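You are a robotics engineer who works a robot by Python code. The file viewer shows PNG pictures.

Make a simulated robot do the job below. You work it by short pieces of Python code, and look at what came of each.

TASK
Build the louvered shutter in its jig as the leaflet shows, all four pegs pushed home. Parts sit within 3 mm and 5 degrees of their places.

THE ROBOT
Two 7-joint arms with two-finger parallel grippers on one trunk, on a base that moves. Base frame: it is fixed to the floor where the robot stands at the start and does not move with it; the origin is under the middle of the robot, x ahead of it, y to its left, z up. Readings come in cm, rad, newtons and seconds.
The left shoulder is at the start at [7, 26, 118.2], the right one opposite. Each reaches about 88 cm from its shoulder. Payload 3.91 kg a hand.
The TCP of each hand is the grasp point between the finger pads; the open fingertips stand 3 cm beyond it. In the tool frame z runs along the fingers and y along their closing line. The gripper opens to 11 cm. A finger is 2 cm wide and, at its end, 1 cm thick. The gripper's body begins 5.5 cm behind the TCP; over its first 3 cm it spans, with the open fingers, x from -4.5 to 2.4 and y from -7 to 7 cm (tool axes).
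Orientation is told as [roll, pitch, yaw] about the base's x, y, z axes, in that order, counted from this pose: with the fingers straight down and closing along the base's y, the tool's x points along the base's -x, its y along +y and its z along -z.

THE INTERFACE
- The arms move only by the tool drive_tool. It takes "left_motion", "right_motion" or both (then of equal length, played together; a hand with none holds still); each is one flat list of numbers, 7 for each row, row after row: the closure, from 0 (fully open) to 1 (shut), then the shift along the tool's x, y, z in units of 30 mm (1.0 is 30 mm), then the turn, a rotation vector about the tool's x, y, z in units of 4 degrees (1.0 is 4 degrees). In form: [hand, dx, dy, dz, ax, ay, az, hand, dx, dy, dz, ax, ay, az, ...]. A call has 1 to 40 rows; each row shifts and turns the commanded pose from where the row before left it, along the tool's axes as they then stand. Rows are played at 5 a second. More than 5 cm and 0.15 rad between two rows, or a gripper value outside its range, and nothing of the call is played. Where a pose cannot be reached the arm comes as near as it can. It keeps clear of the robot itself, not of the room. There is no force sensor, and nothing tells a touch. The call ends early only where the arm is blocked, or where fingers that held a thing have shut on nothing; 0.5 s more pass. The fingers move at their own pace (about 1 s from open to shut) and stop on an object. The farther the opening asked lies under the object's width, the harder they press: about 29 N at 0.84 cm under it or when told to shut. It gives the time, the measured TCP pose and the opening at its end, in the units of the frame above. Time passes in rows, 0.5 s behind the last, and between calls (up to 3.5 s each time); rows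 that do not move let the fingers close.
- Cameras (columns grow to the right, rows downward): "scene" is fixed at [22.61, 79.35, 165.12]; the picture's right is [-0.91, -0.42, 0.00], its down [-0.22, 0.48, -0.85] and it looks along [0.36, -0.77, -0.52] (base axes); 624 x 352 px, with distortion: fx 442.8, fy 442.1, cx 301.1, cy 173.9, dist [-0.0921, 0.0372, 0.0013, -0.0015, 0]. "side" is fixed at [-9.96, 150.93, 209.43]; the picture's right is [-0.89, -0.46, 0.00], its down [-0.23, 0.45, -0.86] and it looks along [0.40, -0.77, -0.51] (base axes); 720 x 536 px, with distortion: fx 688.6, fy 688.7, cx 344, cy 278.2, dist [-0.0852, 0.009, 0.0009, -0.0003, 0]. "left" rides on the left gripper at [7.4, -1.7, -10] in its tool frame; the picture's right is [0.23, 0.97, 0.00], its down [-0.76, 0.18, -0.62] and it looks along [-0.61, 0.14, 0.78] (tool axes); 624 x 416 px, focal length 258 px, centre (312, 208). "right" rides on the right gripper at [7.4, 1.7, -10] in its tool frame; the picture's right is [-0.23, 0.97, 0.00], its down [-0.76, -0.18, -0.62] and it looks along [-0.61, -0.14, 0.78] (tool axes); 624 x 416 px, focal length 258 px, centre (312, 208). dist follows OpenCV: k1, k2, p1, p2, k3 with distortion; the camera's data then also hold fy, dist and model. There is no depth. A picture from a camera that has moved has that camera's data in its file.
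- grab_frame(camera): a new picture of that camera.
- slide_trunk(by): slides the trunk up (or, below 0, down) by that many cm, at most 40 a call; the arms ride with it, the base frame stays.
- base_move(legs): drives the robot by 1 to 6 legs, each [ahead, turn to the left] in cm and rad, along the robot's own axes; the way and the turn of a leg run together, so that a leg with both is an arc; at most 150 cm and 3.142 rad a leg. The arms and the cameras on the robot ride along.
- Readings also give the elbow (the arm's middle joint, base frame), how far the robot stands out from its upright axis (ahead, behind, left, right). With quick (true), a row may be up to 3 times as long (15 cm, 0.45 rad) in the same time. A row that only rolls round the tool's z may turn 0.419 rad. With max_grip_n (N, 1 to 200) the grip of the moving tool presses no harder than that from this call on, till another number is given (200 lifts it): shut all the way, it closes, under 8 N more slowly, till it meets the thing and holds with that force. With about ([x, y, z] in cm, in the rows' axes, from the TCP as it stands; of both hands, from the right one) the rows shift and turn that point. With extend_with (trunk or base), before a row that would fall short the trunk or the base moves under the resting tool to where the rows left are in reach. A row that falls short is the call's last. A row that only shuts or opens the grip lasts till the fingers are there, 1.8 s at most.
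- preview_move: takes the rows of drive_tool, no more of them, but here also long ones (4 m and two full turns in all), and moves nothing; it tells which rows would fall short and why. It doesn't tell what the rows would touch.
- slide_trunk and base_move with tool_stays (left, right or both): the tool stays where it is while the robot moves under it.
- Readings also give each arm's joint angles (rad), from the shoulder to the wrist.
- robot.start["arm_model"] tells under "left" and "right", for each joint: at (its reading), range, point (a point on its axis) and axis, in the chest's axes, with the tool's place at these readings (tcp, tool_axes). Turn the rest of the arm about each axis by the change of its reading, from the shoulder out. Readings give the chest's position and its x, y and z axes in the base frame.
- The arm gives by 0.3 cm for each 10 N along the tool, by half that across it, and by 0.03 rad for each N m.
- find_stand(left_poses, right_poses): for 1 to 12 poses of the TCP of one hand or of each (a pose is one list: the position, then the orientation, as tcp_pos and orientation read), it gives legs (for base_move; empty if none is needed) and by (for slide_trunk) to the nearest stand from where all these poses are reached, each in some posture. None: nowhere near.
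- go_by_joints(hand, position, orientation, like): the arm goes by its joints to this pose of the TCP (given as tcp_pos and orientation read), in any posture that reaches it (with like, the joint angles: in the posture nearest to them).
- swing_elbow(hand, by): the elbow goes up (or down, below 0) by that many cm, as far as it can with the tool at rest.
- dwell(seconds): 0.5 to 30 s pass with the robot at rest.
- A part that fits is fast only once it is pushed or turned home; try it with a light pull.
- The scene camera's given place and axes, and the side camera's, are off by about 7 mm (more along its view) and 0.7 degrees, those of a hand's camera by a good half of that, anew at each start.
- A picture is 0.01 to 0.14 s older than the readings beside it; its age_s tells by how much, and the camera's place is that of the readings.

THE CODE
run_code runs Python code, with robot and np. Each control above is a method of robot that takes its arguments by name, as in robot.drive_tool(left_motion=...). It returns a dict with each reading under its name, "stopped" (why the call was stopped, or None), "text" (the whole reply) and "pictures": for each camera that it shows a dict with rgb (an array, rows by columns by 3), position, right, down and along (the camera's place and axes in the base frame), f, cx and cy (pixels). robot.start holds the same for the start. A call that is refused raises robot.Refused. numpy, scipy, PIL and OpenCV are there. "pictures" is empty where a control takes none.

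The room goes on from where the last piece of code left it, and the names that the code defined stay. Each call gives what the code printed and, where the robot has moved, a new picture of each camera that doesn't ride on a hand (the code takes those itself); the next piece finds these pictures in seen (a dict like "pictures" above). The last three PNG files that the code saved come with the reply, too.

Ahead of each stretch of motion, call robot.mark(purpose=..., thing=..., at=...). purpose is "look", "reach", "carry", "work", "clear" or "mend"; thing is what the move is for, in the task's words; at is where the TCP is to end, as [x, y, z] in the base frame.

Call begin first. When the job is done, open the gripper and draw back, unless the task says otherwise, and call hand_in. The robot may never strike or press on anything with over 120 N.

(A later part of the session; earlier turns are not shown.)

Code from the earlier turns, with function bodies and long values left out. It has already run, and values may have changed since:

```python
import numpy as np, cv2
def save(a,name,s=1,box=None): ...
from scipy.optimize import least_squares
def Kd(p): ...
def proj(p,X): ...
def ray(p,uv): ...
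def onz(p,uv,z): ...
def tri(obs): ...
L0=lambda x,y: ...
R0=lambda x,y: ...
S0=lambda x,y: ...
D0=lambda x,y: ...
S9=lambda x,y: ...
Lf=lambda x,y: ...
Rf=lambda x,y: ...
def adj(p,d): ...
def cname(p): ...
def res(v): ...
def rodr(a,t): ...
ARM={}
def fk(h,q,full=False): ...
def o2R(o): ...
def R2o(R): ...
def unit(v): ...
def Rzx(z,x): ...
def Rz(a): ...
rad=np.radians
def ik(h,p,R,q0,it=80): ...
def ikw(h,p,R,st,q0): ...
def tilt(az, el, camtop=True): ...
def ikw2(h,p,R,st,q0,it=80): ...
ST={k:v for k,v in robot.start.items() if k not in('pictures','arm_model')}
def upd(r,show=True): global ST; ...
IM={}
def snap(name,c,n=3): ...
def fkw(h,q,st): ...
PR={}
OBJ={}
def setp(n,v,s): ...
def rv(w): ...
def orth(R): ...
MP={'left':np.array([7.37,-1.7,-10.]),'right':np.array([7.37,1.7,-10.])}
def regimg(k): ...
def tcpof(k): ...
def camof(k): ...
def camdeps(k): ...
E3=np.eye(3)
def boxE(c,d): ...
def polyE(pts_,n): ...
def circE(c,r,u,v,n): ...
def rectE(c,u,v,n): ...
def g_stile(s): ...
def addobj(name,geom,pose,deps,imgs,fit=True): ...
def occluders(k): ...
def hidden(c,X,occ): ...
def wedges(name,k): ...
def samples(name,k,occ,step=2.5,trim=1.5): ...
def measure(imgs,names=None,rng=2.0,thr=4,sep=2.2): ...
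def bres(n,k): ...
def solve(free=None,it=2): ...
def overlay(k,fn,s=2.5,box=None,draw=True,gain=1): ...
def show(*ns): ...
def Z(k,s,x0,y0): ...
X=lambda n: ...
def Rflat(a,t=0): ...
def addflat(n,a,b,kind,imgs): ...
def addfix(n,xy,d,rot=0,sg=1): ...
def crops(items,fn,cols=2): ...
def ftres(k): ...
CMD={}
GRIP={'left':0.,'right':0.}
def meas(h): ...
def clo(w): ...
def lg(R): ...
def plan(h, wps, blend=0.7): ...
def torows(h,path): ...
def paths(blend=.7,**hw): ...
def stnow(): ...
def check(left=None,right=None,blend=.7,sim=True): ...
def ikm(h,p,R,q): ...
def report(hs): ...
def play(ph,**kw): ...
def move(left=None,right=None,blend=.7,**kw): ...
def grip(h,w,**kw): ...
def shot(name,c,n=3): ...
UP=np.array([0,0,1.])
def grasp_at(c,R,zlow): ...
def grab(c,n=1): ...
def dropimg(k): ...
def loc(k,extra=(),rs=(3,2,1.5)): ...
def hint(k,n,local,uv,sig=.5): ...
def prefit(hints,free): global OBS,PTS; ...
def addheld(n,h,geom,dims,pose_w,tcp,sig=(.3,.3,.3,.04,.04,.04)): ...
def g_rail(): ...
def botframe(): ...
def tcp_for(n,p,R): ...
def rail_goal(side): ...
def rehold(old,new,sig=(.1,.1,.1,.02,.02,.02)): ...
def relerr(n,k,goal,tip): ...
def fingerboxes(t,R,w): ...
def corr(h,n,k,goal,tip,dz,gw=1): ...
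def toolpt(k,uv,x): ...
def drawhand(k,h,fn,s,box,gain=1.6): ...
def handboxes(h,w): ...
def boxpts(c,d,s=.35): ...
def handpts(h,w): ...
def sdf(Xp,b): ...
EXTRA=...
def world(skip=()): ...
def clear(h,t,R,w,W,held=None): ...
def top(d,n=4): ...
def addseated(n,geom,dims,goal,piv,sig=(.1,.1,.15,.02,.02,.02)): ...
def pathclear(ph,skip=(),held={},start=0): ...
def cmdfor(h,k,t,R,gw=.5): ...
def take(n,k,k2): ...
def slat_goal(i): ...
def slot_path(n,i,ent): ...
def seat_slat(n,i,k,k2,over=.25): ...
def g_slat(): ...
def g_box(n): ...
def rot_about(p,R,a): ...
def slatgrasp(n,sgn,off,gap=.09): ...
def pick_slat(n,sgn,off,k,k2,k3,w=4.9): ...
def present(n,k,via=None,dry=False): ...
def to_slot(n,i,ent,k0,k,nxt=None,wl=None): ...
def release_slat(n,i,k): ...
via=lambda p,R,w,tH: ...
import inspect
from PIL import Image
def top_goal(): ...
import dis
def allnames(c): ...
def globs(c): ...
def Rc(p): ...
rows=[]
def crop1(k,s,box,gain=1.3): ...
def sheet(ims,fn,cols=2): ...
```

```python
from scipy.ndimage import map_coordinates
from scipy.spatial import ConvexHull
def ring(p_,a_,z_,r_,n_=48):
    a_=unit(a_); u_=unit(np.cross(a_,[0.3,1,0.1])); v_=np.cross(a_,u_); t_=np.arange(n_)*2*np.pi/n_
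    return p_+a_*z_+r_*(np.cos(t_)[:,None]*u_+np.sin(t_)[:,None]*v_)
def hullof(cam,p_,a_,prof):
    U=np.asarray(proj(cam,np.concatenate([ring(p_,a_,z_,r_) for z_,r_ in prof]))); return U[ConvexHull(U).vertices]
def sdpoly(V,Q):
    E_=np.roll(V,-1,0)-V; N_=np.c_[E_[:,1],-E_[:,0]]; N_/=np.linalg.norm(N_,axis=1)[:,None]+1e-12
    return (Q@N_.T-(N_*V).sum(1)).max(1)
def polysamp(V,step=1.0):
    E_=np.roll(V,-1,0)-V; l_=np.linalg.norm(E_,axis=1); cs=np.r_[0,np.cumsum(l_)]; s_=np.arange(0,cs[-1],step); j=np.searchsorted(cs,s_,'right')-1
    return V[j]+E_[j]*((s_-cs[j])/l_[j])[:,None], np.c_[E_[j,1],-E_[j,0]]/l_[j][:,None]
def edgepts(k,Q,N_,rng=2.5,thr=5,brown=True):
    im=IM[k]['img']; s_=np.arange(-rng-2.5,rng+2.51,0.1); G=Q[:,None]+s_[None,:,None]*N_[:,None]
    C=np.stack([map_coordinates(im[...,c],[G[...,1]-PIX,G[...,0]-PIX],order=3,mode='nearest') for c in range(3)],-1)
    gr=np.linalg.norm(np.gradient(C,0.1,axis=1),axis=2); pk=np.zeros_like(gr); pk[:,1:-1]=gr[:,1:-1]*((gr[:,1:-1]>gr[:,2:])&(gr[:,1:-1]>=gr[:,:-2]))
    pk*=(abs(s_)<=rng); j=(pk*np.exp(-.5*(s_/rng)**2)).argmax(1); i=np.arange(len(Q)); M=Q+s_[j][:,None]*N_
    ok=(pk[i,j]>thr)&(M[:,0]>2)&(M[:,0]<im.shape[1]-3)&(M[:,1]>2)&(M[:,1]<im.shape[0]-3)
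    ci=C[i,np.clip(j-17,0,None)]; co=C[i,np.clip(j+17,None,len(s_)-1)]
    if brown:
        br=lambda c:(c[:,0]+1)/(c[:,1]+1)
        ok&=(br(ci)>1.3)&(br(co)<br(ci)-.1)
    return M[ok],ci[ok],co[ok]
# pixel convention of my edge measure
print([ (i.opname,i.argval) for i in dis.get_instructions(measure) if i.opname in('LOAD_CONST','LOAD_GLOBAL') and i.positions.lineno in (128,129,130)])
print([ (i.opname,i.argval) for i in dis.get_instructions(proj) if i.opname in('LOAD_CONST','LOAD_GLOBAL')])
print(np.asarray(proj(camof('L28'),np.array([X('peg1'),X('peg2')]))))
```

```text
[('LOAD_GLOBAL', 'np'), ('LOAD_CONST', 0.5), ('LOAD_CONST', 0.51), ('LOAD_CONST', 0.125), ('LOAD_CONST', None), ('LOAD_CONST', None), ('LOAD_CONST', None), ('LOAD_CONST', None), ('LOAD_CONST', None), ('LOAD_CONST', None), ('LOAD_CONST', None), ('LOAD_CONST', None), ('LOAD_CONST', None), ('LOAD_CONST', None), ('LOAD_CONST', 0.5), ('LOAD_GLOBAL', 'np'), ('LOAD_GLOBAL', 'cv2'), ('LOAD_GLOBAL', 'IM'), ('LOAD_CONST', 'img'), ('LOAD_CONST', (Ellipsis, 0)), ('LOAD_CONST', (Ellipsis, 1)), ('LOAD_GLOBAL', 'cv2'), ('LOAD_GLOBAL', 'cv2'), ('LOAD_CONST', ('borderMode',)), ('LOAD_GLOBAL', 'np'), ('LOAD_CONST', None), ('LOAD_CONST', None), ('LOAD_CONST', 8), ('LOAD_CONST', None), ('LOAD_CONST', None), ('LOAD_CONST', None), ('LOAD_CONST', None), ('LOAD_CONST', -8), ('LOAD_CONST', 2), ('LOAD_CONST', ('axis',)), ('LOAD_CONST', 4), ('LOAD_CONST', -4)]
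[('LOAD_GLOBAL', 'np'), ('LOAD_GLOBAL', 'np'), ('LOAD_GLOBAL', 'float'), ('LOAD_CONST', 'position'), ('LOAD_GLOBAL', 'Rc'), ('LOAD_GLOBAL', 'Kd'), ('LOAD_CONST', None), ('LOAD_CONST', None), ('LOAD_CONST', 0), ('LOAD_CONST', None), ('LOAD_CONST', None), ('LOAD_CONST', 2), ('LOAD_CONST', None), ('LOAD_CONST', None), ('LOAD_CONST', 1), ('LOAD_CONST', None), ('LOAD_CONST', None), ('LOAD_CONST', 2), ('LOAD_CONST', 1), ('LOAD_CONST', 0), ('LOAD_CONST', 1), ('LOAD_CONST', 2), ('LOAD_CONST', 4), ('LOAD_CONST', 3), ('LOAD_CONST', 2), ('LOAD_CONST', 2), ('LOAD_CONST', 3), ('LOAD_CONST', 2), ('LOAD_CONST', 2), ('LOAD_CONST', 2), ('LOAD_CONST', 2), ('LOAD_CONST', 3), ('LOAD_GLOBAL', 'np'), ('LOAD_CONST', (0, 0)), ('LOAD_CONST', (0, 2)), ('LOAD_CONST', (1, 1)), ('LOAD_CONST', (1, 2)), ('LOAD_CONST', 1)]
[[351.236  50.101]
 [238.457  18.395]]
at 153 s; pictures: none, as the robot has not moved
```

```python
PIX=0.5
PD=dict(r=.6,h1=1.0,h2=1.2,r2=.42)
def headprof(d=None):
    d=d or PD; return [(0,d['r']),(d['h1'],d['r']),(d['h2'],d['r2'])]
PEG={i:np.r_[X('peg%d'%i)[:2],87.0] for i in range(1,5)}
use=[('L28',1),('L28',2),('L31',1),('L31',2),('L32',1),('L14',2),('L14',3),('L14',4),('L15',4),('L65',1),('L69',1),('L58',1)]
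for k in IM:
    if IM[k]['cam']=='right' and 'n_'+k in PR:
        c=camof(k)
        for i in range(1,5):
            uv=np.array(proj(c,PEG[i])).ravel(); d=(PEG[i]-c['position'])@c['along']
            if 0<d<30 and 10<uv[0]<614 and 10<uv[1]<230: use.append((k,i))
print(use)
def unpackP(x): return dict(r=x[0],h1=x[1],h2=x[2],r2=x[3]),{i:np.r_[x[3+2*i:5+2*i],x[4]] for i in range(1,5)}
xP=np.r_[.6,1.0,1.2,.42,87.0,np.concatenate([PEG[i][:2] for i in range(1,5)])]
for rg in (3.5,2,1.5):
    D_,Pp=unpackP(xP); ob=[]
    for k,i in use:
        c=camof(k); M,_,_=edgepts(k,*polysamp(hullof(c,Pp[i],UP,headprof(D_))),rng=rg)
        if len(M)>8: ob.append((c,i,M,0,k))
        if k in('L28','L31'):
            M,_,_=edgepts(k,*polysamp(hullof(c,Pp[i],UP,headprof(D_)[2:])),rng=rg,thr=3,brown=False); ob.append((c,i,M,2,k))
    def rsP(x):
        D_,Pp=unpackP(x); return np.concatenate([sdpoly(hullof(c,Pp[i],UP,headprof(D_)[j:]),M) for c,i,M,j,k in ob]+[[(x[4]-87.0)/0.02]])
    so=least_squares(rsP,xP,loss='soft_l1',f_scale=.3,diff_step=1e-5); xP=so.x; print(xP,np.median(abs(so.fun)),len(so.fun))
PD,PEG=unpackP(xP)
print([(k,i,len(M),round(float(np.median(abs(sdpoly(hullof(c,PEG[i],UP,headprof()[j:]),M)))),2)) for c,i,M,j,k in ob])
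def drawpoly(k,s,box,polys,gain=1.3,pts_=None):
    a_=crop1(k,s,box,gain).copy()
    for V in polys: cv2.polylines(a_,[np.round(((V-box[:2])*s-.5)*8).astype(np.int32)],True,(0,255,255),1,cv2.LINE_AA,3)
    if pts_ is not None:
        for q in pts_: cv2.circle(a_,tuple(int(v) for v in np.round((q-box[:2])*s-.5)),1,(255,0,0),-1)
    return a_
sheet([drawpoly(k,4,bx,[hullof(camof(k),PEG[i],UP,headprof()[j:]) for i in range(1,5) for j in (0,2) if (PEG[i]-camof(k)['position'])@camof(k)['along']>4]) for k,bx in [('L28',(190,0,410,160)),('L31',(300,10,520,170)),('L69',(80,130,300,290)),('L14',(404,160,624,320))]],'pg.png')
```

```text
[('L28', 1), ('L28', 2), ('L31', 1), ('L31', 2), ('L32', 1), ('L14', 2), ('L14', 3), ('L14', 4), ('L15', 4), ('L65', 1), ('L69', 1), ('L58', 1), ('R3', 3), ('R3', 4), ('R14', 4), ('R18', 4), ('R19', 1), ('R19', 2), ('R19', 3), ('R19', 4), ('R25', 2), ('R25', 3), ('R26', 1), ('R26', 2), ('R27', 1), ('R27', 2), ('R34', 2), ('R35', 1), ('R35', 2), ('R35', 3), ('R36', 1), ('R36', 2), ('R36', 3), ('R42', 2), ('R42', 3), ('R43', 1), ('R43', 2), ('R43', 3), ('R44', 1), ('R44', 2), ('R50', 2), ('R50', 3), ('R51', 1), ('R51', 2), ('R52', 1), ('R52', 2), ('R52', 3), ('R58', 2), ('R58', 3), ('R59', 1), ('R59', 2), ('R59', 3), ('R60', 1), ('R60', 2), ('R60', 3)]
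[  0.644   0.933   1.287   0.404  87.035  68.252 -17.302  72.04  -17.418  75.838 -17.545  79.637 -17.657] 0.13133729637320357 2918
[  0.646   0.955   1.288   0.401  87.03   68.245 -17.303  72.034 -17.421  75.838 -17.546  79.635 -17.661] 0.1259504609324722 3191
[  0.646   0.96    1.288   0.401  87.029  68.245 -17.303  72.034 -17.421  75.838 -17.546  79.634 -17.662] 0.10393752796628064 3175
[('L28', 1, 132, 0.1), ('L28', 1, 83, 0.1), ('L28', 2, 95, 0.18), ('L28', 2, 87, 0.19), ('L31', 1, 119, 0.19), ('L31', 1, 66, 0.1), ('L31', 2, 131, 0.19), ('L31', 2, 88, 0.11), ('L32', 1, 127, 0.19), ('L14', 2, 81, 0.1), ('L14', 3, 77, 0.11), ('L14', 4, 75, 0.11), ('L15', 4, 112, 0.1), ('L65', 1, 41, 0.3), ('L69', 1, 41, 0.1), ('L58', 1, 53, 0.32), ('R3', 3, 47, 0.11), ('R3', 4, 51, 0.11), ('R14', 4, 47, 0.12), ('R18', 4, 47, 0.11), ('R19', 3, 57, 0.2), ('R19', 4, 60, 0.2), ('R25', 2, 42, 0.1), ('R25', 3, 46, 0.1), ('R26', 1, 32, 0.2), ('R26', 2, 48, 0.1), ('R27', 1, 32, 0.1), ('R27', 2, 47, 0.1), ('R34', 2, 43, 0.1), ('R35', 1, 24, 0.1), ('R35', 2, 47, 0.1), ('R35', 3, 52, 0.1), ('R36', 1, 23, 0.1), ('R36', 2, 47, 0.1), ('R36', 3, 52, 0.1), ('R42', 2, 43, 0.1), ('R42', 3, 47, 0.1), ('R43', 1, 26, 0.1), ('R43', 2, 47, 0.1), ('R43', 3, 52, 0.1), ('R44', 1, 27, 0.1), ('R44', 2, 47, 0.1), ('R50', 2, 43, 0.1), ('R50', 3, 47, 0.1), ('R51', 1, 33, 0.1), ('R51', 2, 47, 0.1), ('R52', 1, 29, 0.09), ('R52', 2, 47, 0.1), ('R52', 3, 52, 0.1), ('R58', 2, 42, 0.1), ('R58', 3, 47, 0.1), ('R59', 1, 24, 0.1), ('R59', 2, 47, 0.1), ('R59', 3, 52, 0.1), ('R60', 1, 24, 0.1), ('R60', 2, 47, 0.11), ('R60', 3, 52, 0.1)]
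at 153 s; pictures: pg.png
```

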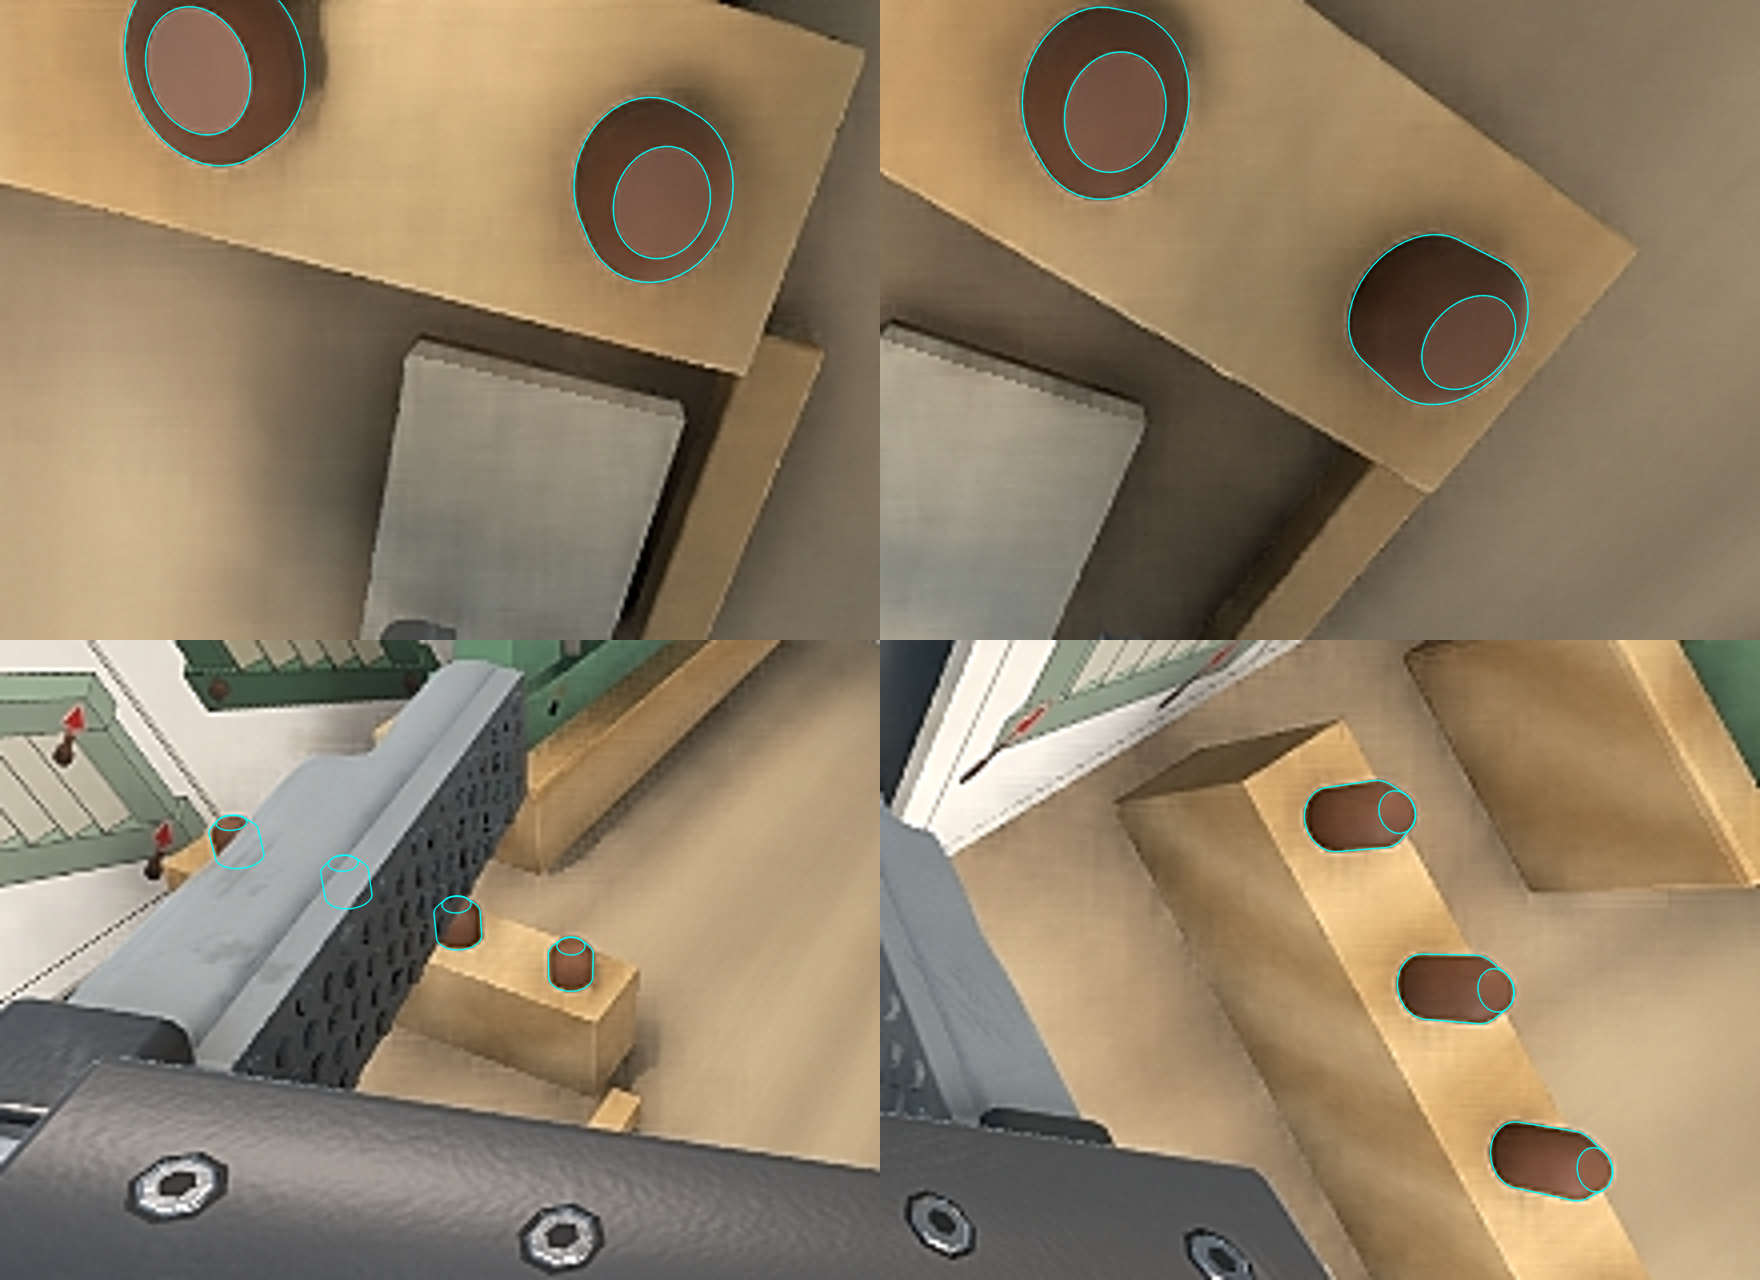

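```python
OBJ['toph3']['live']=False
addseated('T',lambda:g_stile(-1),'d_stile',top_goal,np.zeros(3),(.1,.1,.1,.01,.01,.01))
for i in range(1,5): EXTRA['peg%d'%i]=[(PEG[i]+UP*.65,E3,np.array([1.3,1.3,1.3]))]
print(list(EXTRA), OBJ['jig']['pose'](None), OBJ['jig']['geom']()[1])
for n_ in OBJ:
    if n_.startswith('rg'): print(n_,OBJ[n_]['pose'](None)[0],OBJ[n_]['geom']()[1][0][1])
def hole(s,up):
    if up: p_,R_=OBJ['T']['pose'](None); return p_+R_@[-PR['d_stile'][1]/2,s*PR['d_stile'][3],1.19],R_[:,0]
    p_,R_=botframe(); return p_+R_@[-PR['d_stile'][1]/2,s*PR['d_stile'][3],-1.19],R_[:,0]
TH=8.
def pegloc(th,gap=.12,xo=-.15):
    # head underside centre and axis (toward the tip) in the tool frame
    d_=np.array([np.sin(rad(th)),0,np.cos(rad(th))]); q_=np.array([xo,0,3.]); lead=np.array([1,0,3.])
    return q_+d_*((lead-q_)@d_+gap),d_
def pickpose(i,az,th):
    R_=tilt(az,90+th); return PEG[i]-R_@pegloc(th)[0],R_
def inspose(s,up,th):
    R_=tilt(np.degrees(PR['p_bot'][3]),th); return hole(s,up)[0]-R_@pegloc(th)[0],R_
print(pegloc(TH))
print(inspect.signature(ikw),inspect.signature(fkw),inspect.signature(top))
q0_=np.array(ST['right_joint angles'])
print([j['range'] for j in robot.start['arm_model']['right']['joints']] if 'joints' in robot.start['arm_model']['right'] else robot.start['arm_model']['right'].keys())
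for i in range(1,5):
    for az in (-45,-20,0,20,45,70):
        t_,R_=pickpose(i,az,TH)
        print(i,az,ikw('right',t_,R_,stnow(),q0_),top(clear('right',t_,R_,2.8,world(('hold','peg%d'%i)))))
for s in (1,-1):
    for up in (0,1):
        t_,R_=inspose(s,up,TH); print(s,up,t_,ikw('right',t_,R_,stnow(),q0_),top(clear('right',t_,R_,1.3,world())))
```

```text
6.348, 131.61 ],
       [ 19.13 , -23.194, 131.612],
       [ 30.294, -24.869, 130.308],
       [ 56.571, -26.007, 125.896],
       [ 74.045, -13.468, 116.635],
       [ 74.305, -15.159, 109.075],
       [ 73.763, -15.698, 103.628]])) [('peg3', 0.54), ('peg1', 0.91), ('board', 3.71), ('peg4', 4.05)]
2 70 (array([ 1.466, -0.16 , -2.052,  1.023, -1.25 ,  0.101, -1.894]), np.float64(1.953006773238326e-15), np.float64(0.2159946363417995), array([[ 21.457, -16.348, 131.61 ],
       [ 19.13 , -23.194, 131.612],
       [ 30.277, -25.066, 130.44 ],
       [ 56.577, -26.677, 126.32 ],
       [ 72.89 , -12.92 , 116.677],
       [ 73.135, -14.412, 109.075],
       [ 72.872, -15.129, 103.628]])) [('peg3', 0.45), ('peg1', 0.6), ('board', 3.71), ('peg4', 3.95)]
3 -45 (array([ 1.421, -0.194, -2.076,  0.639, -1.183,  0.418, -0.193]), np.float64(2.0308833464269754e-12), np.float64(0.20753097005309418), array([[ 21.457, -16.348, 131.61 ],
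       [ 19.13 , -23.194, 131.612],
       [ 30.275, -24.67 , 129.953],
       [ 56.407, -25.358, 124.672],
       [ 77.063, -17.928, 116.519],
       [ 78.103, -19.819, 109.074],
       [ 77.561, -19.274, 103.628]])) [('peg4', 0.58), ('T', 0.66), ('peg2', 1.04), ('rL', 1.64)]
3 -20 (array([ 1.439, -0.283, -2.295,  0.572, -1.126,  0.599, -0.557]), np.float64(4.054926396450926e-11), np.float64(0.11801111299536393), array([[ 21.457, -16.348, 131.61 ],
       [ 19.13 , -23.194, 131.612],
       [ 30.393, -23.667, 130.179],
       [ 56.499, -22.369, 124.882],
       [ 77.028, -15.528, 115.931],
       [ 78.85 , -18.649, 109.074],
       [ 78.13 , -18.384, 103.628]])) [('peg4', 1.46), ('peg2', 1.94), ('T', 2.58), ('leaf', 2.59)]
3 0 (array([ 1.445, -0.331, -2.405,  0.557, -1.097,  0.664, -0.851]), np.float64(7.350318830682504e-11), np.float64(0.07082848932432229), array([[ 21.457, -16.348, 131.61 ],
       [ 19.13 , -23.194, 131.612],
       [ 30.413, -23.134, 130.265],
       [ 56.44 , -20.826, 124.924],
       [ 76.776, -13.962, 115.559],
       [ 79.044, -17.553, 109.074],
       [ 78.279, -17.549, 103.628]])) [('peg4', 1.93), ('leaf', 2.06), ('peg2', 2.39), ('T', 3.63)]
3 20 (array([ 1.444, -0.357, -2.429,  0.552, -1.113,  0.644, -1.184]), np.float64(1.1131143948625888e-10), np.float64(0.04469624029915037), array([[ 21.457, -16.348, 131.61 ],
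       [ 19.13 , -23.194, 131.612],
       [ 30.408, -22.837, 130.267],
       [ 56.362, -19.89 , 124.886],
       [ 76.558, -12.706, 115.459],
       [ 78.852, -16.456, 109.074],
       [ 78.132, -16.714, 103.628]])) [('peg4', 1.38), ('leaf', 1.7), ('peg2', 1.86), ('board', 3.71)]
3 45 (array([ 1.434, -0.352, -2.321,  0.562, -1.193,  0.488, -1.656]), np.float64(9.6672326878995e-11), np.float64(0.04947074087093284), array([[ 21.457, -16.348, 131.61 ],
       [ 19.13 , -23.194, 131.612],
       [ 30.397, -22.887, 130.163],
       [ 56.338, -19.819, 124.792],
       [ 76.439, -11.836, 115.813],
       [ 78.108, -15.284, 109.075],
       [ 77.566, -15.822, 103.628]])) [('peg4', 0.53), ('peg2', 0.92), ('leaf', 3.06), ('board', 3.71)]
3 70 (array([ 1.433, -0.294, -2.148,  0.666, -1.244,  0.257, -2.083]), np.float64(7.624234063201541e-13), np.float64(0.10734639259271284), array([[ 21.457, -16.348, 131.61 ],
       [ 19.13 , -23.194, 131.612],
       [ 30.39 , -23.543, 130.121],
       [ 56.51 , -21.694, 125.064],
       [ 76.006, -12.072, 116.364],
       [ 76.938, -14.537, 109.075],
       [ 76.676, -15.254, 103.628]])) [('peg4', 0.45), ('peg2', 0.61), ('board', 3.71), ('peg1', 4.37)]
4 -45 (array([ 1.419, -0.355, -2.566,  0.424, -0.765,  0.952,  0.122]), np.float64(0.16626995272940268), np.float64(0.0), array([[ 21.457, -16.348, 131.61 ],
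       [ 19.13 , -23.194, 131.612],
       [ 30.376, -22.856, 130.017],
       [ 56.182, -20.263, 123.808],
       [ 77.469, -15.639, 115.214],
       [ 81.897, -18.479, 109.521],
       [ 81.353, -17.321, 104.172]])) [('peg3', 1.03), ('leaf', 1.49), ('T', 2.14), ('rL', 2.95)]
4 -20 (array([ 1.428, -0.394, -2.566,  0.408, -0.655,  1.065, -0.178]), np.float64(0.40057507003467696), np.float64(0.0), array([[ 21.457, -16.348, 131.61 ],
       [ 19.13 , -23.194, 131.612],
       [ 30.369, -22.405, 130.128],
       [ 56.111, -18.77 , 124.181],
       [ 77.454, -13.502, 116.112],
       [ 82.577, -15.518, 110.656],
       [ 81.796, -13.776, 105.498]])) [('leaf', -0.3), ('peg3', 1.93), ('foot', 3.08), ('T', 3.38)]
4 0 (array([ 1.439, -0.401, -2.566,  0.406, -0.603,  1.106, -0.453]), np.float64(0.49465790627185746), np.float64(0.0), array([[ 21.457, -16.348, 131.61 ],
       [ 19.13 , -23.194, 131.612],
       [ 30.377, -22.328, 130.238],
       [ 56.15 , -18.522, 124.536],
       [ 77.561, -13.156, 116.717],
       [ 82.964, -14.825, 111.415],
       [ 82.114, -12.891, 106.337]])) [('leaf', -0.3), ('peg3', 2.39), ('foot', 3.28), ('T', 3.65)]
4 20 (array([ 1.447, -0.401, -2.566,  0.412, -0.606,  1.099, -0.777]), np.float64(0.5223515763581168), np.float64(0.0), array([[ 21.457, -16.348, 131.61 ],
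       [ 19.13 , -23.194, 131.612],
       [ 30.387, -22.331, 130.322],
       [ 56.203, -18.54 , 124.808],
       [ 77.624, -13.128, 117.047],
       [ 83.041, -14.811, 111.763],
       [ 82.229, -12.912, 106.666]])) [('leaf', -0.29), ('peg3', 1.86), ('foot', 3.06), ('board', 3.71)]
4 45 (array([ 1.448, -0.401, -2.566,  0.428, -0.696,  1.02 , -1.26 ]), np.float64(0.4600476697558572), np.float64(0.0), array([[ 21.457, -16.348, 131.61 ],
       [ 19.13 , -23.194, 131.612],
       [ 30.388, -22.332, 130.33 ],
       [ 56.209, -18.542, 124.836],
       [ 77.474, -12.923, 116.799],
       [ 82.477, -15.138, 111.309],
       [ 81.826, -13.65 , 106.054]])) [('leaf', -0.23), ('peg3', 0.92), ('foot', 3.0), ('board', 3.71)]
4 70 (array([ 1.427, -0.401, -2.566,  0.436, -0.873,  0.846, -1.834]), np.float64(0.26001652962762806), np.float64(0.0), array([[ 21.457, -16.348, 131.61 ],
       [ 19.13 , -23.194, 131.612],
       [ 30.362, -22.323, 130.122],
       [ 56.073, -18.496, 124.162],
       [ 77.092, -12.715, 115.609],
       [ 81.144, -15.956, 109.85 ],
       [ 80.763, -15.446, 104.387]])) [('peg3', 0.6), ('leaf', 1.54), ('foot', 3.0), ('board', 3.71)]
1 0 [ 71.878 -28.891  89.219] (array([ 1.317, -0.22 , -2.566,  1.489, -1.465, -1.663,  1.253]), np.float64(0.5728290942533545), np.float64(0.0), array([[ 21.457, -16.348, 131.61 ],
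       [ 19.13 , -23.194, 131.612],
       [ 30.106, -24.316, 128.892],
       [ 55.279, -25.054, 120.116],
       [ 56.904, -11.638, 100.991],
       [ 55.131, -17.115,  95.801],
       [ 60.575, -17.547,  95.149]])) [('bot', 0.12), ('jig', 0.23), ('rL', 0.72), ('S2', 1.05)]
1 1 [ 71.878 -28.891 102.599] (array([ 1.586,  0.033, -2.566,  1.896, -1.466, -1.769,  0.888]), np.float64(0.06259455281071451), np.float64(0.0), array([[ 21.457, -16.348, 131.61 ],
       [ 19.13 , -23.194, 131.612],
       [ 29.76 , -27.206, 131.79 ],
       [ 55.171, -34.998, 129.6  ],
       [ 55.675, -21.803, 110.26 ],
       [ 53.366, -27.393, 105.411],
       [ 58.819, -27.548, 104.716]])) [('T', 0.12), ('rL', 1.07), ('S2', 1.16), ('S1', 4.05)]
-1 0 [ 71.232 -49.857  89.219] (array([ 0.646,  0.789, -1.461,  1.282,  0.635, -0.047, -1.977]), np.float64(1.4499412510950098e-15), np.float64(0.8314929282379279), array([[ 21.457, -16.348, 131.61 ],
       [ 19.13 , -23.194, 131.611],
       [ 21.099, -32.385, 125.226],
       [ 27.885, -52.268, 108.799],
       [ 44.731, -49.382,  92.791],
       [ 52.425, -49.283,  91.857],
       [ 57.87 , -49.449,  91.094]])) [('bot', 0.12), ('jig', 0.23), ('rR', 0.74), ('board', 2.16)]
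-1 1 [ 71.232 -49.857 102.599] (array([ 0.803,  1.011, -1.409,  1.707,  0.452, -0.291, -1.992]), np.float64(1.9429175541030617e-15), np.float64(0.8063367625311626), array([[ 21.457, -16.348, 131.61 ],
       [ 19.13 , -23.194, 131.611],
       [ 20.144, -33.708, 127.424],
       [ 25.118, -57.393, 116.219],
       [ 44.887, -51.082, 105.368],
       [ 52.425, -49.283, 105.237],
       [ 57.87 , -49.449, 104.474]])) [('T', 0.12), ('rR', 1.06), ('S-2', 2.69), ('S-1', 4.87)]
at 153 s; pictures: none, as the robot has not moved
```

```python
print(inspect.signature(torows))
print([j['range'] for j in ARM['right']['joints']] if 'joints' in ARM['right'] else ARM['right'].keys())
def longrows(ps,h='right'):
    p_,R_=CMD[h]; o_=[]
    for q_,Q_ in ps:
        o_+=[GRIP[h],*(R_.T@(q_-p_)/3),*(lg(R_.T@Q_)/rad(4))]; p_,R_=q_,Q_
    return [float(v) for v in o_]
def simq(ps,h='right',q=None,st=None,start=None):
    p_,R_=start or CMD[h]; q=np.array(ST[h+'_joint angles']) if q is None else q; st=st or stnow()
    for q_,Q_ in ps:
        n_=int(max(np.linalg.norm(q_-p_)/3,np.linalg.norm(lg(Q_@R_.T))/.15))+1; m_=9; e_=0
        for j in range(1,n_+1):
            q,e,m,J=ikw(h,p_+(q_-p_)*j/n_,rv(lg(Q_@R_.T)*j/n_)@R_,st,q); m_=min(m,m_); e_=max(e,e_)
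        print('   ',q_.round(1),q.round(2),'e%.3f m%.2f'%(e_,m_),'elb',J[3].round(),'wr',J[4].round()); p_,R_=q_,Q_
XA=np.array([np.cos(PR['p_bot'][3]),np.sin(PR['p_bot'][3]),0])
for az in (0,45,88):
    t_,R_=pickpose(1,az,TH); ti,Ri=inspose(1,0,TH)
    ps=[(CMD['right'][0]+UP*5,CMD['right'][1]),(t_+UP*6,R_),(t_,R_),(t_+UP*5,R_),(ti-XA*6+UP*2,Ri),(ti,Ri)]
    print(az,robot.preview_move(right_motion=longrows(ps))['text'][:400]); simq(ps)
```

```text
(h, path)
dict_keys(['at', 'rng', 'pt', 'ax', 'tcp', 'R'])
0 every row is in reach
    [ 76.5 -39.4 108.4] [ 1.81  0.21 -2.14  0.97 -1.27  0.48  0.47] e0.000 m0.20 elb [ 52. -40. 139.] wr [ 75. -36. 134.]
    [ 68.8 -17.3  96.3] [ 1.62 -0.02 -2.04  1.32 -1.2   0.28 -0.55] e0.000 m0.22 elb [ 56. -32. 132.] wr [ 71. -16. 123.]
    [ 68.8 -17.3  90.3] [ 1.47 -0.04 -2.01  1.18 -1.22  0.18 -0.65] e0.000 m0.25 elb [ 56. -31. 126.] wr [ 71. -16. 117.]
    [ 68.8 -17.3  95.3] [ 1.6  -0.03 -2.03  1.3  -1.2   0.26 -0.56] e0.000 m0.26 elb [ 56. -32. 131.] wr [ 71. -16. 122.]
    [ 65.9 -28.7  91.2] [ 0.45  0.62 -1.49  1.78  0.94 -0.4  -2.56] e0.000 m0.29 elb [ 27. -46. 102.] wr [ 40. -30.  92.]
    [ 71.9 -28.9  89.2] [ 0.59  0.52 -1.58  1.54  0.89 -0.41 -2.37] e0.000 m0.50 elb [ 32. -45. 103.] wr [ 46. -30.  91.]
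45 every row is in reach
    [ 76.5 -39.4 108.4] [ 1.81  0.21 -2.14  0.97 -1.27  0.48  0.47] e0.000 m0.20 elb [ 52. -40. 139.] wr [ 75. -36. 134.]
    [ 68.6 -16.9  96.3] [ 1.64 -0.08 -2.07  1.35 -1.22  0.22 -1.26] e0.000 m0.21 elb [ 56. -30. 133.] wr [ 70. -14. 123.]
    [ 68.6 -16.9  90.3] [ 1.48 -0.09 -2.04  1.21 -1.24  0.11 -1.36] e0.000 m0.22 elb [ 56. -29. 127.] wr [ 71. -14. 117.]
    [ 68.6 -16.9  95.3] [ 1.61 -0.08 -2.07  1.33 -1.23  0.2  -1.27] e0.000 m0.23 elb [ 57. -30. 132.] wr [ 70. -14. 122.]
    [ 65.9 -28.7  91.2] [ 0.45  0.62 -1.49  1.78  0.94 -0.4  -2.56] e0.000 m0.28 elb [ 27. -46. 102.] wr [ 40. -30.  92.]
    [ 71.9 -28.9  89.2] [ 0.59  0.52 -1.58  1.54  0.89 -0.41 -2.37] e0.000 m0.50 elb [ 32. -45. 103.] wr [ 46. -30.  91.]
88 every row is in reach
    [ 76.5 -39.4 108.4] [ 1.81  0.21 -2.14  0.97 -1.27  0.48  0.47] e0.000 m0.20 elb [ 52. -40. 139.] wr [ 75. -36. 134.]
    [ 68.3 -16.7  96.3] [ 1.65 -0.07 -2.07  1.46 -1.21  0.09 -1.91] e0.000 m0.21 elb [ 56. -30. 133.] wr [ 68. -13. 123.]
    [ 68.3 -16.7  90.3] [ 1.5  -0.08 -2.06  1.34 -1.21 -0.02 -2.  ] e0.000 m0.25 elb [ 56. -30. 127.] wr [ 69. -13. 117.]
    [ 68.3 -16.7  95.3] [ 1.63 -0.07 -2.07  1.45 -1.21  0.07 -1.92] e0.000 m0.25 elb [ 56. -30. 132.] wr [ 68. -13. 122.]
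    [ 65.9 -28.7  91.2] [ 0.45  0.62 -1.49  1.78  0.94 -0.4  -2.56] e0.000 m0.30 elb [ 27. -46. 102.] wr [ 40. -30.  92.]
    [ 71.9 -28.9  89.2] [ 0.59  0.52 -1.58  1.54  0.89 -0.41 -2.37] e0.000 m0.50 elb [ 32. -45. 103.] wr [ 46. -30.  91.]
at 153 s; pictures: scene, side
```

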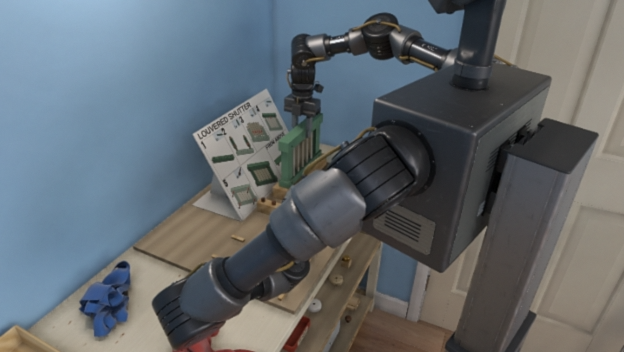

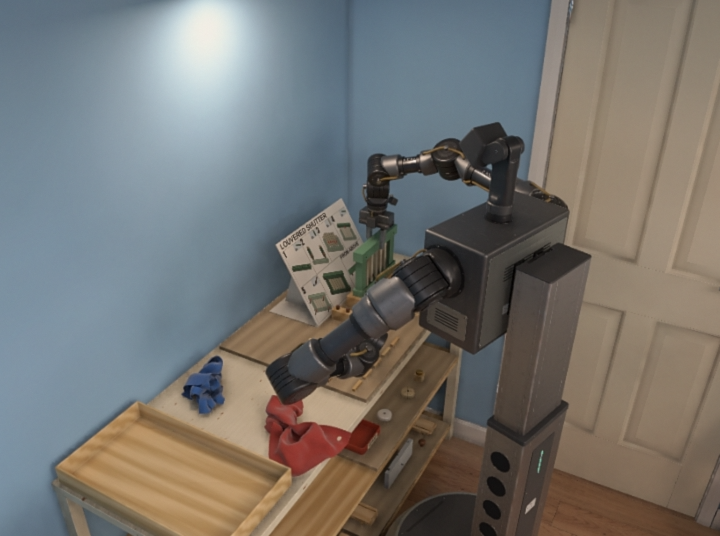

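```python
def chain(pre,wps,blend=.7,h='right'):
    # rows 'pre' (p,R,closure) as they are, then a flowing path through wps
    c0,g0=CMD[h],GRIP[h]
    try:
        if pre: CMD[h]=(pre[-1][0],pre[-1][1]); GRIP[h]=pre[-1][2]
        o_=paths(blend=blend,**{h:wps})[h]
    finally: CMD[h]=c0; GRIP[h]=g0
    return {h:list(pre)+list(o_)}
def prev(ph):
    print(robot.preview_move(**{h+'_motion':[float(x) for x in np.ravel(torows(h,v))] for h,v in ph.items()})['text'][:300])
p0_,R0_=CMD['right']; pu=p0_+UP*.5
t1,R1_=pickpose(1,-10,TH)
Rm=rv(lg(R1_@R0_.T)*.6)@R0_
ph=chain([(pu,R0_,GRIP['right']),(pu,R0_,clo(5.2))],[(pu+UP*4.6,R0_,None,2.5),(np.array([71,-27,107.5]),Rm,4,4.2),(t1+UP*9,R1_,2.9,4.2),(t1+UP*3,R1_,2.9,3),(t1+UP*.6,R1_,2.9,1.5)])
for a in ph['right']: print(a[0],round(11*(1-a[2]),2))
pathclear(ph,start=1); prev(ph)
```

```text
[ 76.517 -39.359 103.862] 0.0
[ 76.517 -39.359 103.862] 5.2
[ 76.517 -39.359 104.049] 5.2
[ 76.516 -39.357 105.242] 5.2
[ 76.425 -39.153 107.21 ] 5.18
[ 75.972 -38.139 108.22 ] 5.08
[ 75.218 -36.45  108.236] 4.92
[ 74.417 -34.654 108.096] 4.74
[ 73.615 -32.859 107.956] 4.57
[ 72.814 -31.063 107.816] 4.39
[ 72.013 -29.267 107.671] 4.22
[ 71.26  -27.427 107.285] 4.04
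[ 70.686 -25.549 106.187] 3.83
[ 70.192 -23.471 104.47 ] 3.6
[ 69.713 -21.379 102.674] 3.36
[ 69.245 -19.334 100.852] 3.12
[ 68.907 -17.856  98.702] 2.95
[ 68.807 -17.42   95.986] 2.9
[ 68.803 -17.402  93.437] 2.9
[ 68.803 -17.402  91.749] 2.9
[ 68.803 -17.402  90.984] 2.9
[ 68.803 -17.402  90.859] 2.9
right clear [('T', (0.45, 10)), ('peg1', (0.7, 21)), ('hold', (0.74, 21)), ('S0', (1.18, 3)), ('S1', (1.4, 1))]
hands apart [30.2 30.2 30.2 30.5 30.9 30.3 28.8 27.3 25.5 23.5 21.5 19.2 17.  14.5 11.6  8.8  6.6  6.1  6.3  6.5  6.6  6.6]
every row is in reach
at 153 s; pictures: scene, side
```

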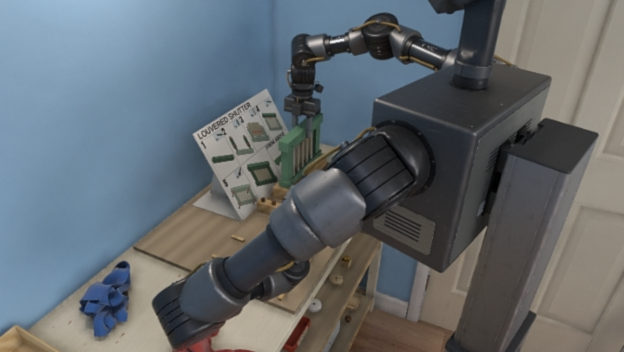

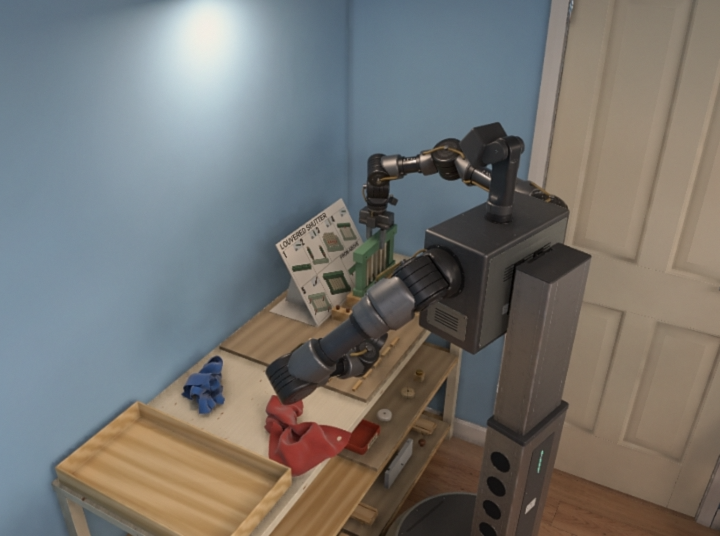

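```python
robot.mark(purpose='clear',thing='top stile',at=[float(x) for x in pu])
play({'right':[(pu,R0_,GRIP['right']),(pu,R0_,clo(5.2))]})
wp=[(pu+UP*5,R0_,None,2.5),(np.array([70.5,-27,108.8]),Rm,4,4.2),(t1+UP*9,R1_,2.9,4.2),(t1+UP*3,R1_,2.9,3),(t1+UP*.6,R1_,2.9,1.5)]
c_=pathclear(paths(right=wp))
if c_['right']>.6:
    robot.mark(purpose='reach',thing='peg',at=[float(x) for x in t1])
    move(right=wp)
    shot('R70','right'); shot('L70','left')
    loc(['R70','L70'],['p_T'])
    c=camof('R70')
    sheet([drawpoly('R70',4,(200,120,440,320),[hullof(c,PEG[i],UP,headprof()[j:]) for i in (1,2) for j in (0,2)]),crop1('R70',1.5,(0,0,624,416)),crop1('L70',4,(100,60,340,260)),crop1('L70',1.5,(0,0,624,416))],'pg.png')
```

```text
right tcp [ 76.46 -39.4  103.94] err [-0.057 -0.041  0.078] rot [-0.001 -0.004 -0.002] w 5.18 q [1.74, 0.223, -2.142, 0.986, -1.194, 0.424, 0.504] elbow [52.64, -40.65, 136.11]
t 154.3 chest [20.93, 3.66, 131.58]
right clear [('T', (0.7, 2)), ('peg1', (0.7, 20)), ('hold', (0.74, 20)), ('S0', (1.18, 1)), ('S1', (1.4, 0))]
hands apart [30.2 30.5 31.  30.8 29.6 28.1 26.6 24.7 22.6 20.4 18.2 15.9 13.7 10.7  8.1  6.4  6.1  6.4  6.5  6.6  6.6]
right tcp [ 68.89 -17.44  90.78] err [ 0.087 -0.038 -0.079] rot [-0.003  0.001 -0.002] w 2.89 q [1.573, -0.063, -2.21, 1.274, -1.005, 0.307, -0.34] elbow [56.52, -30.68, 129.89]
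t 158.9 chest [21.1, 3.73, 131.61]
R70 (1042, 0.295) vis-read [0.078 0.012 0.037] vis-cmd [ 0.07   0.1   -0.069] [-0.006 -0.003 -0.001]
L70 (1042, 0.295) vis-read [-0.021  0.087 -0.06 ] vis-cmd [ 0.09   0.158 -0.048] [-0.002  0.    -0.003]
p_T [-0.012  0.017 -0.063 -0.003 -0.001  0.001] +- [0.066 0.094 0.048 0.004 0.007 0.006]
at 159 s; pictures: scene, side, pg.png
```

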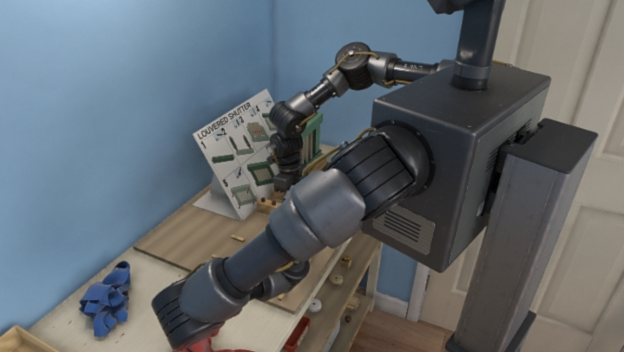

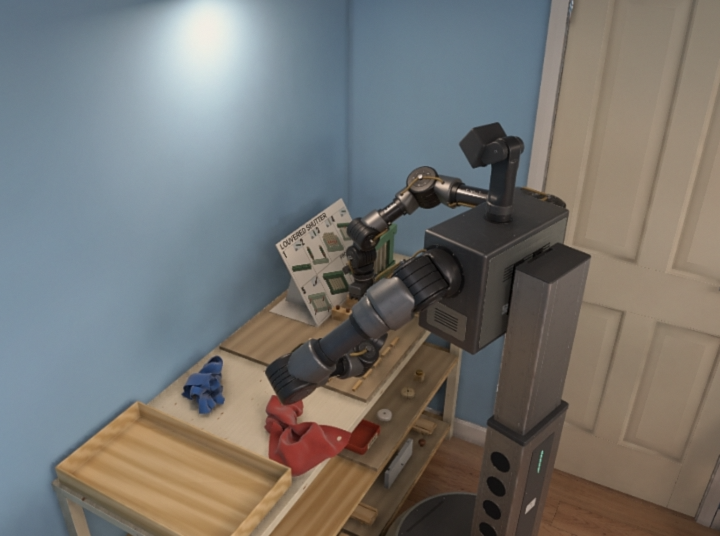

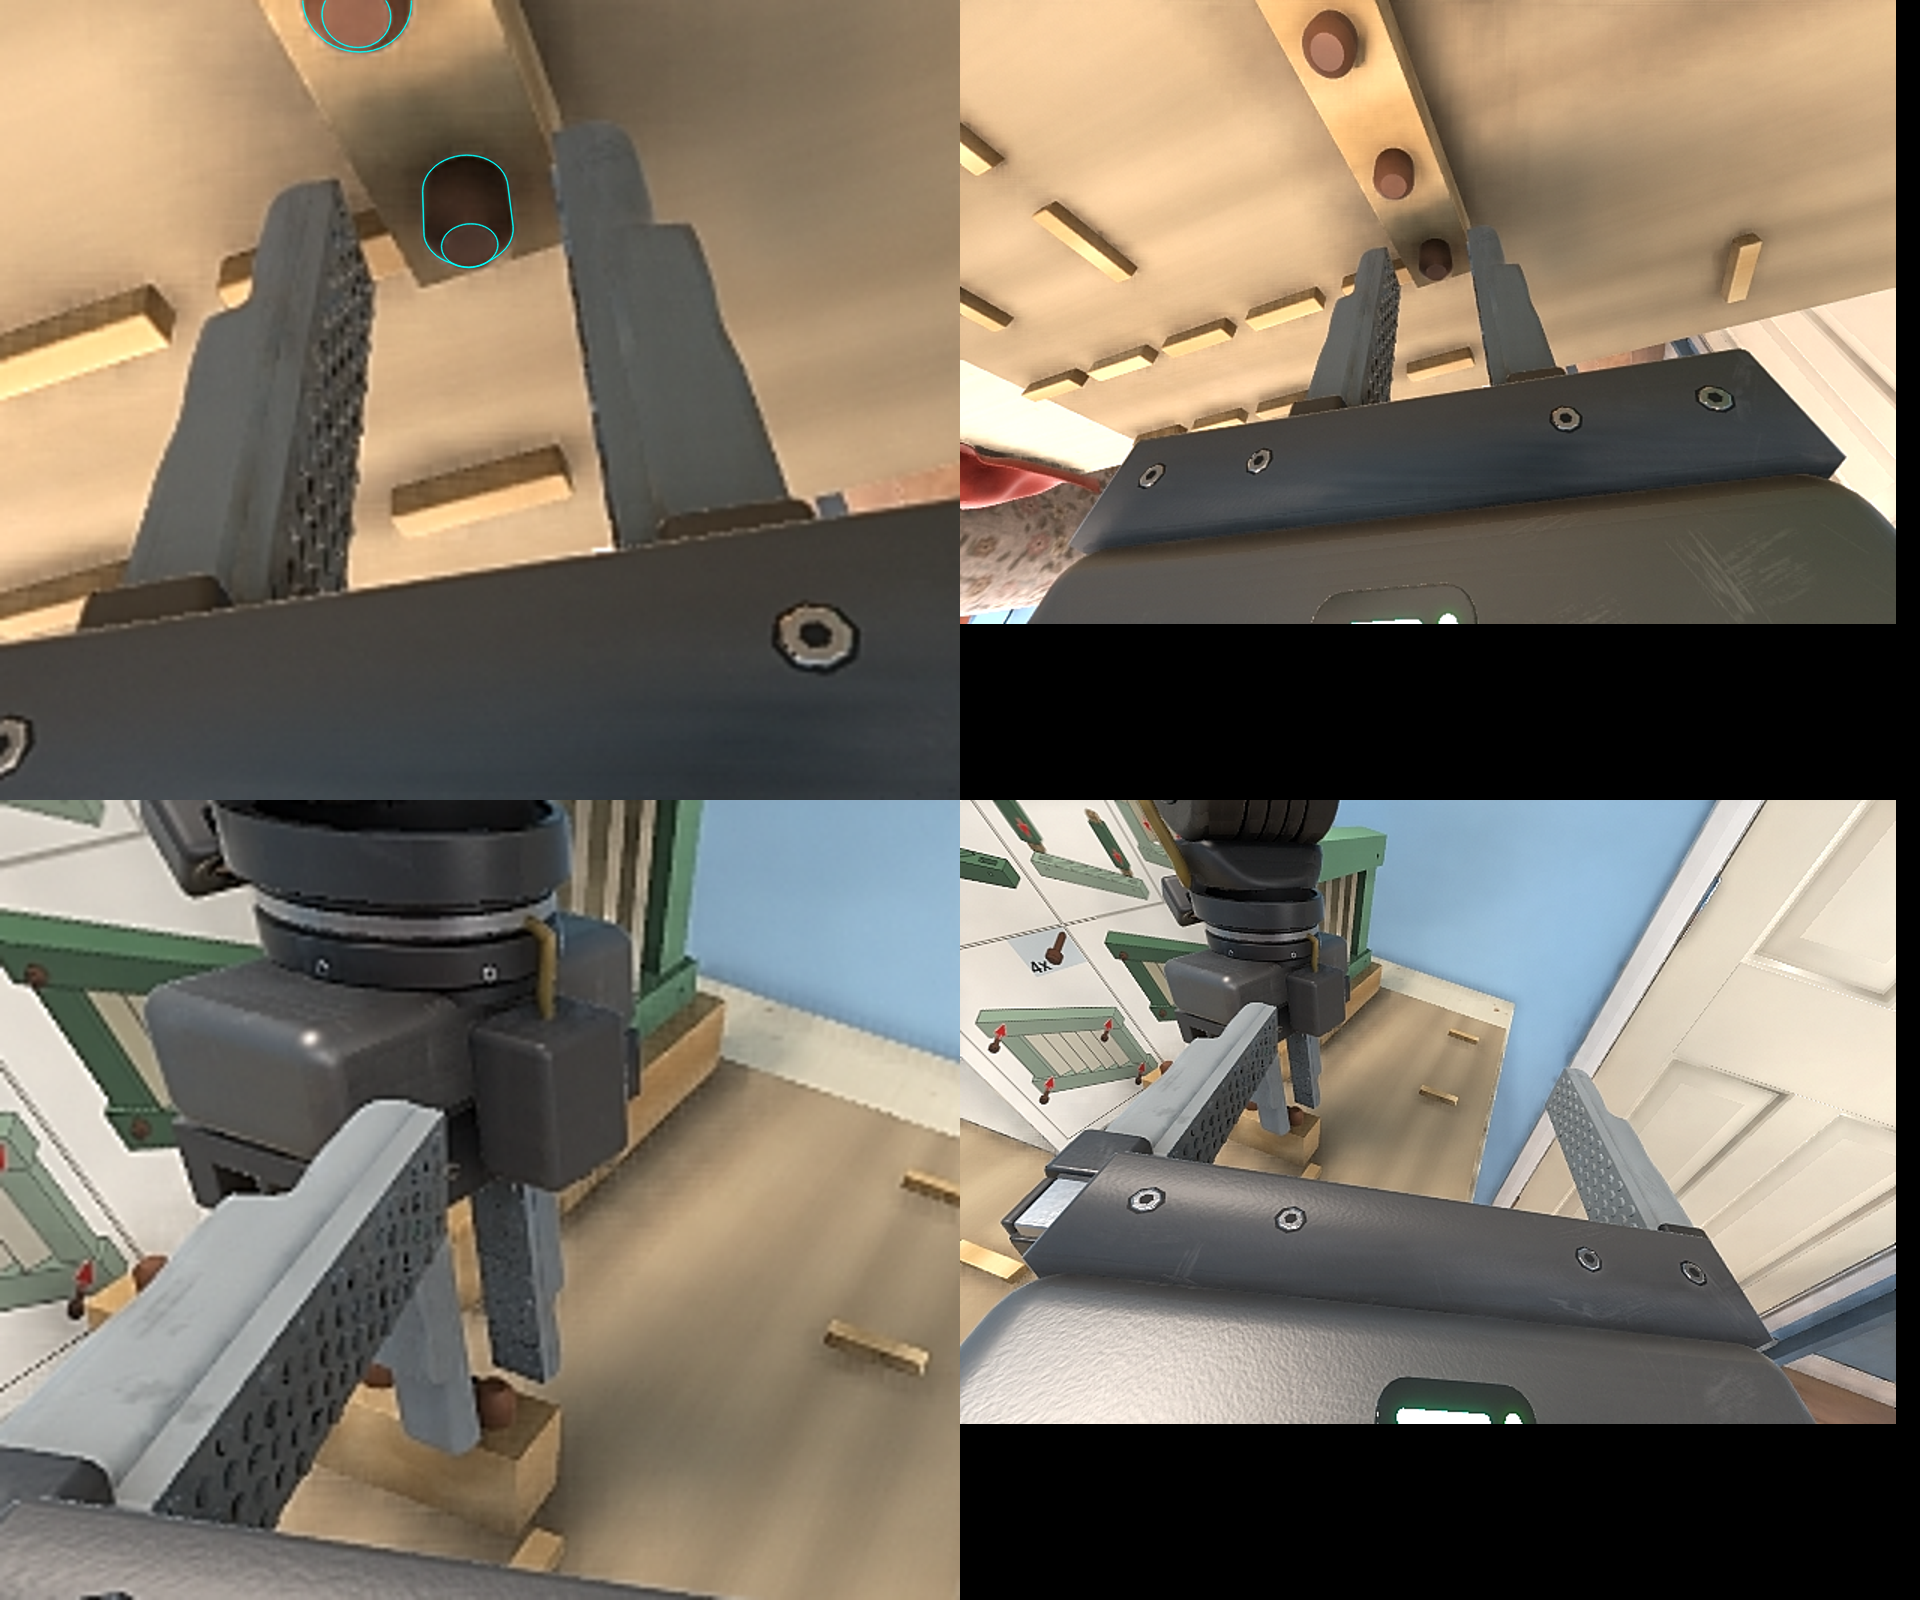

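```python
def padpolys(kr,kc,w=None):
    t_,R_=tcpof(kr); w=w or IM[kr]['st']['right_gripper_width']; c=camof(kc)
    return [np.asarray(proj(c,np.array([[1,s*w/2,3],[-1,s*w/2,3],[-1,s*w/2,0],[1,s*w/2,0]])@R_.T+t_)) for s in (1,-1)]
sheet([drawpoly('R70',8,(255,135,375,235),padpolys('R70','R70'),1.6),drawpoly('L70',12,(185,170,265,237),padpolys('R70','L70'),1.6)],'pg.png')
t_,R_=tcpof('R70'); print(R_.T@(PEG[1]-t_),pegloc(TH))
```

```text
[-0.102  0.09   3.81 ] (array([-0.111,  0.   ,  3.277]), array([0.139, 0.   , 0.99 ]))
at 159 s; pictures: pg.png
```

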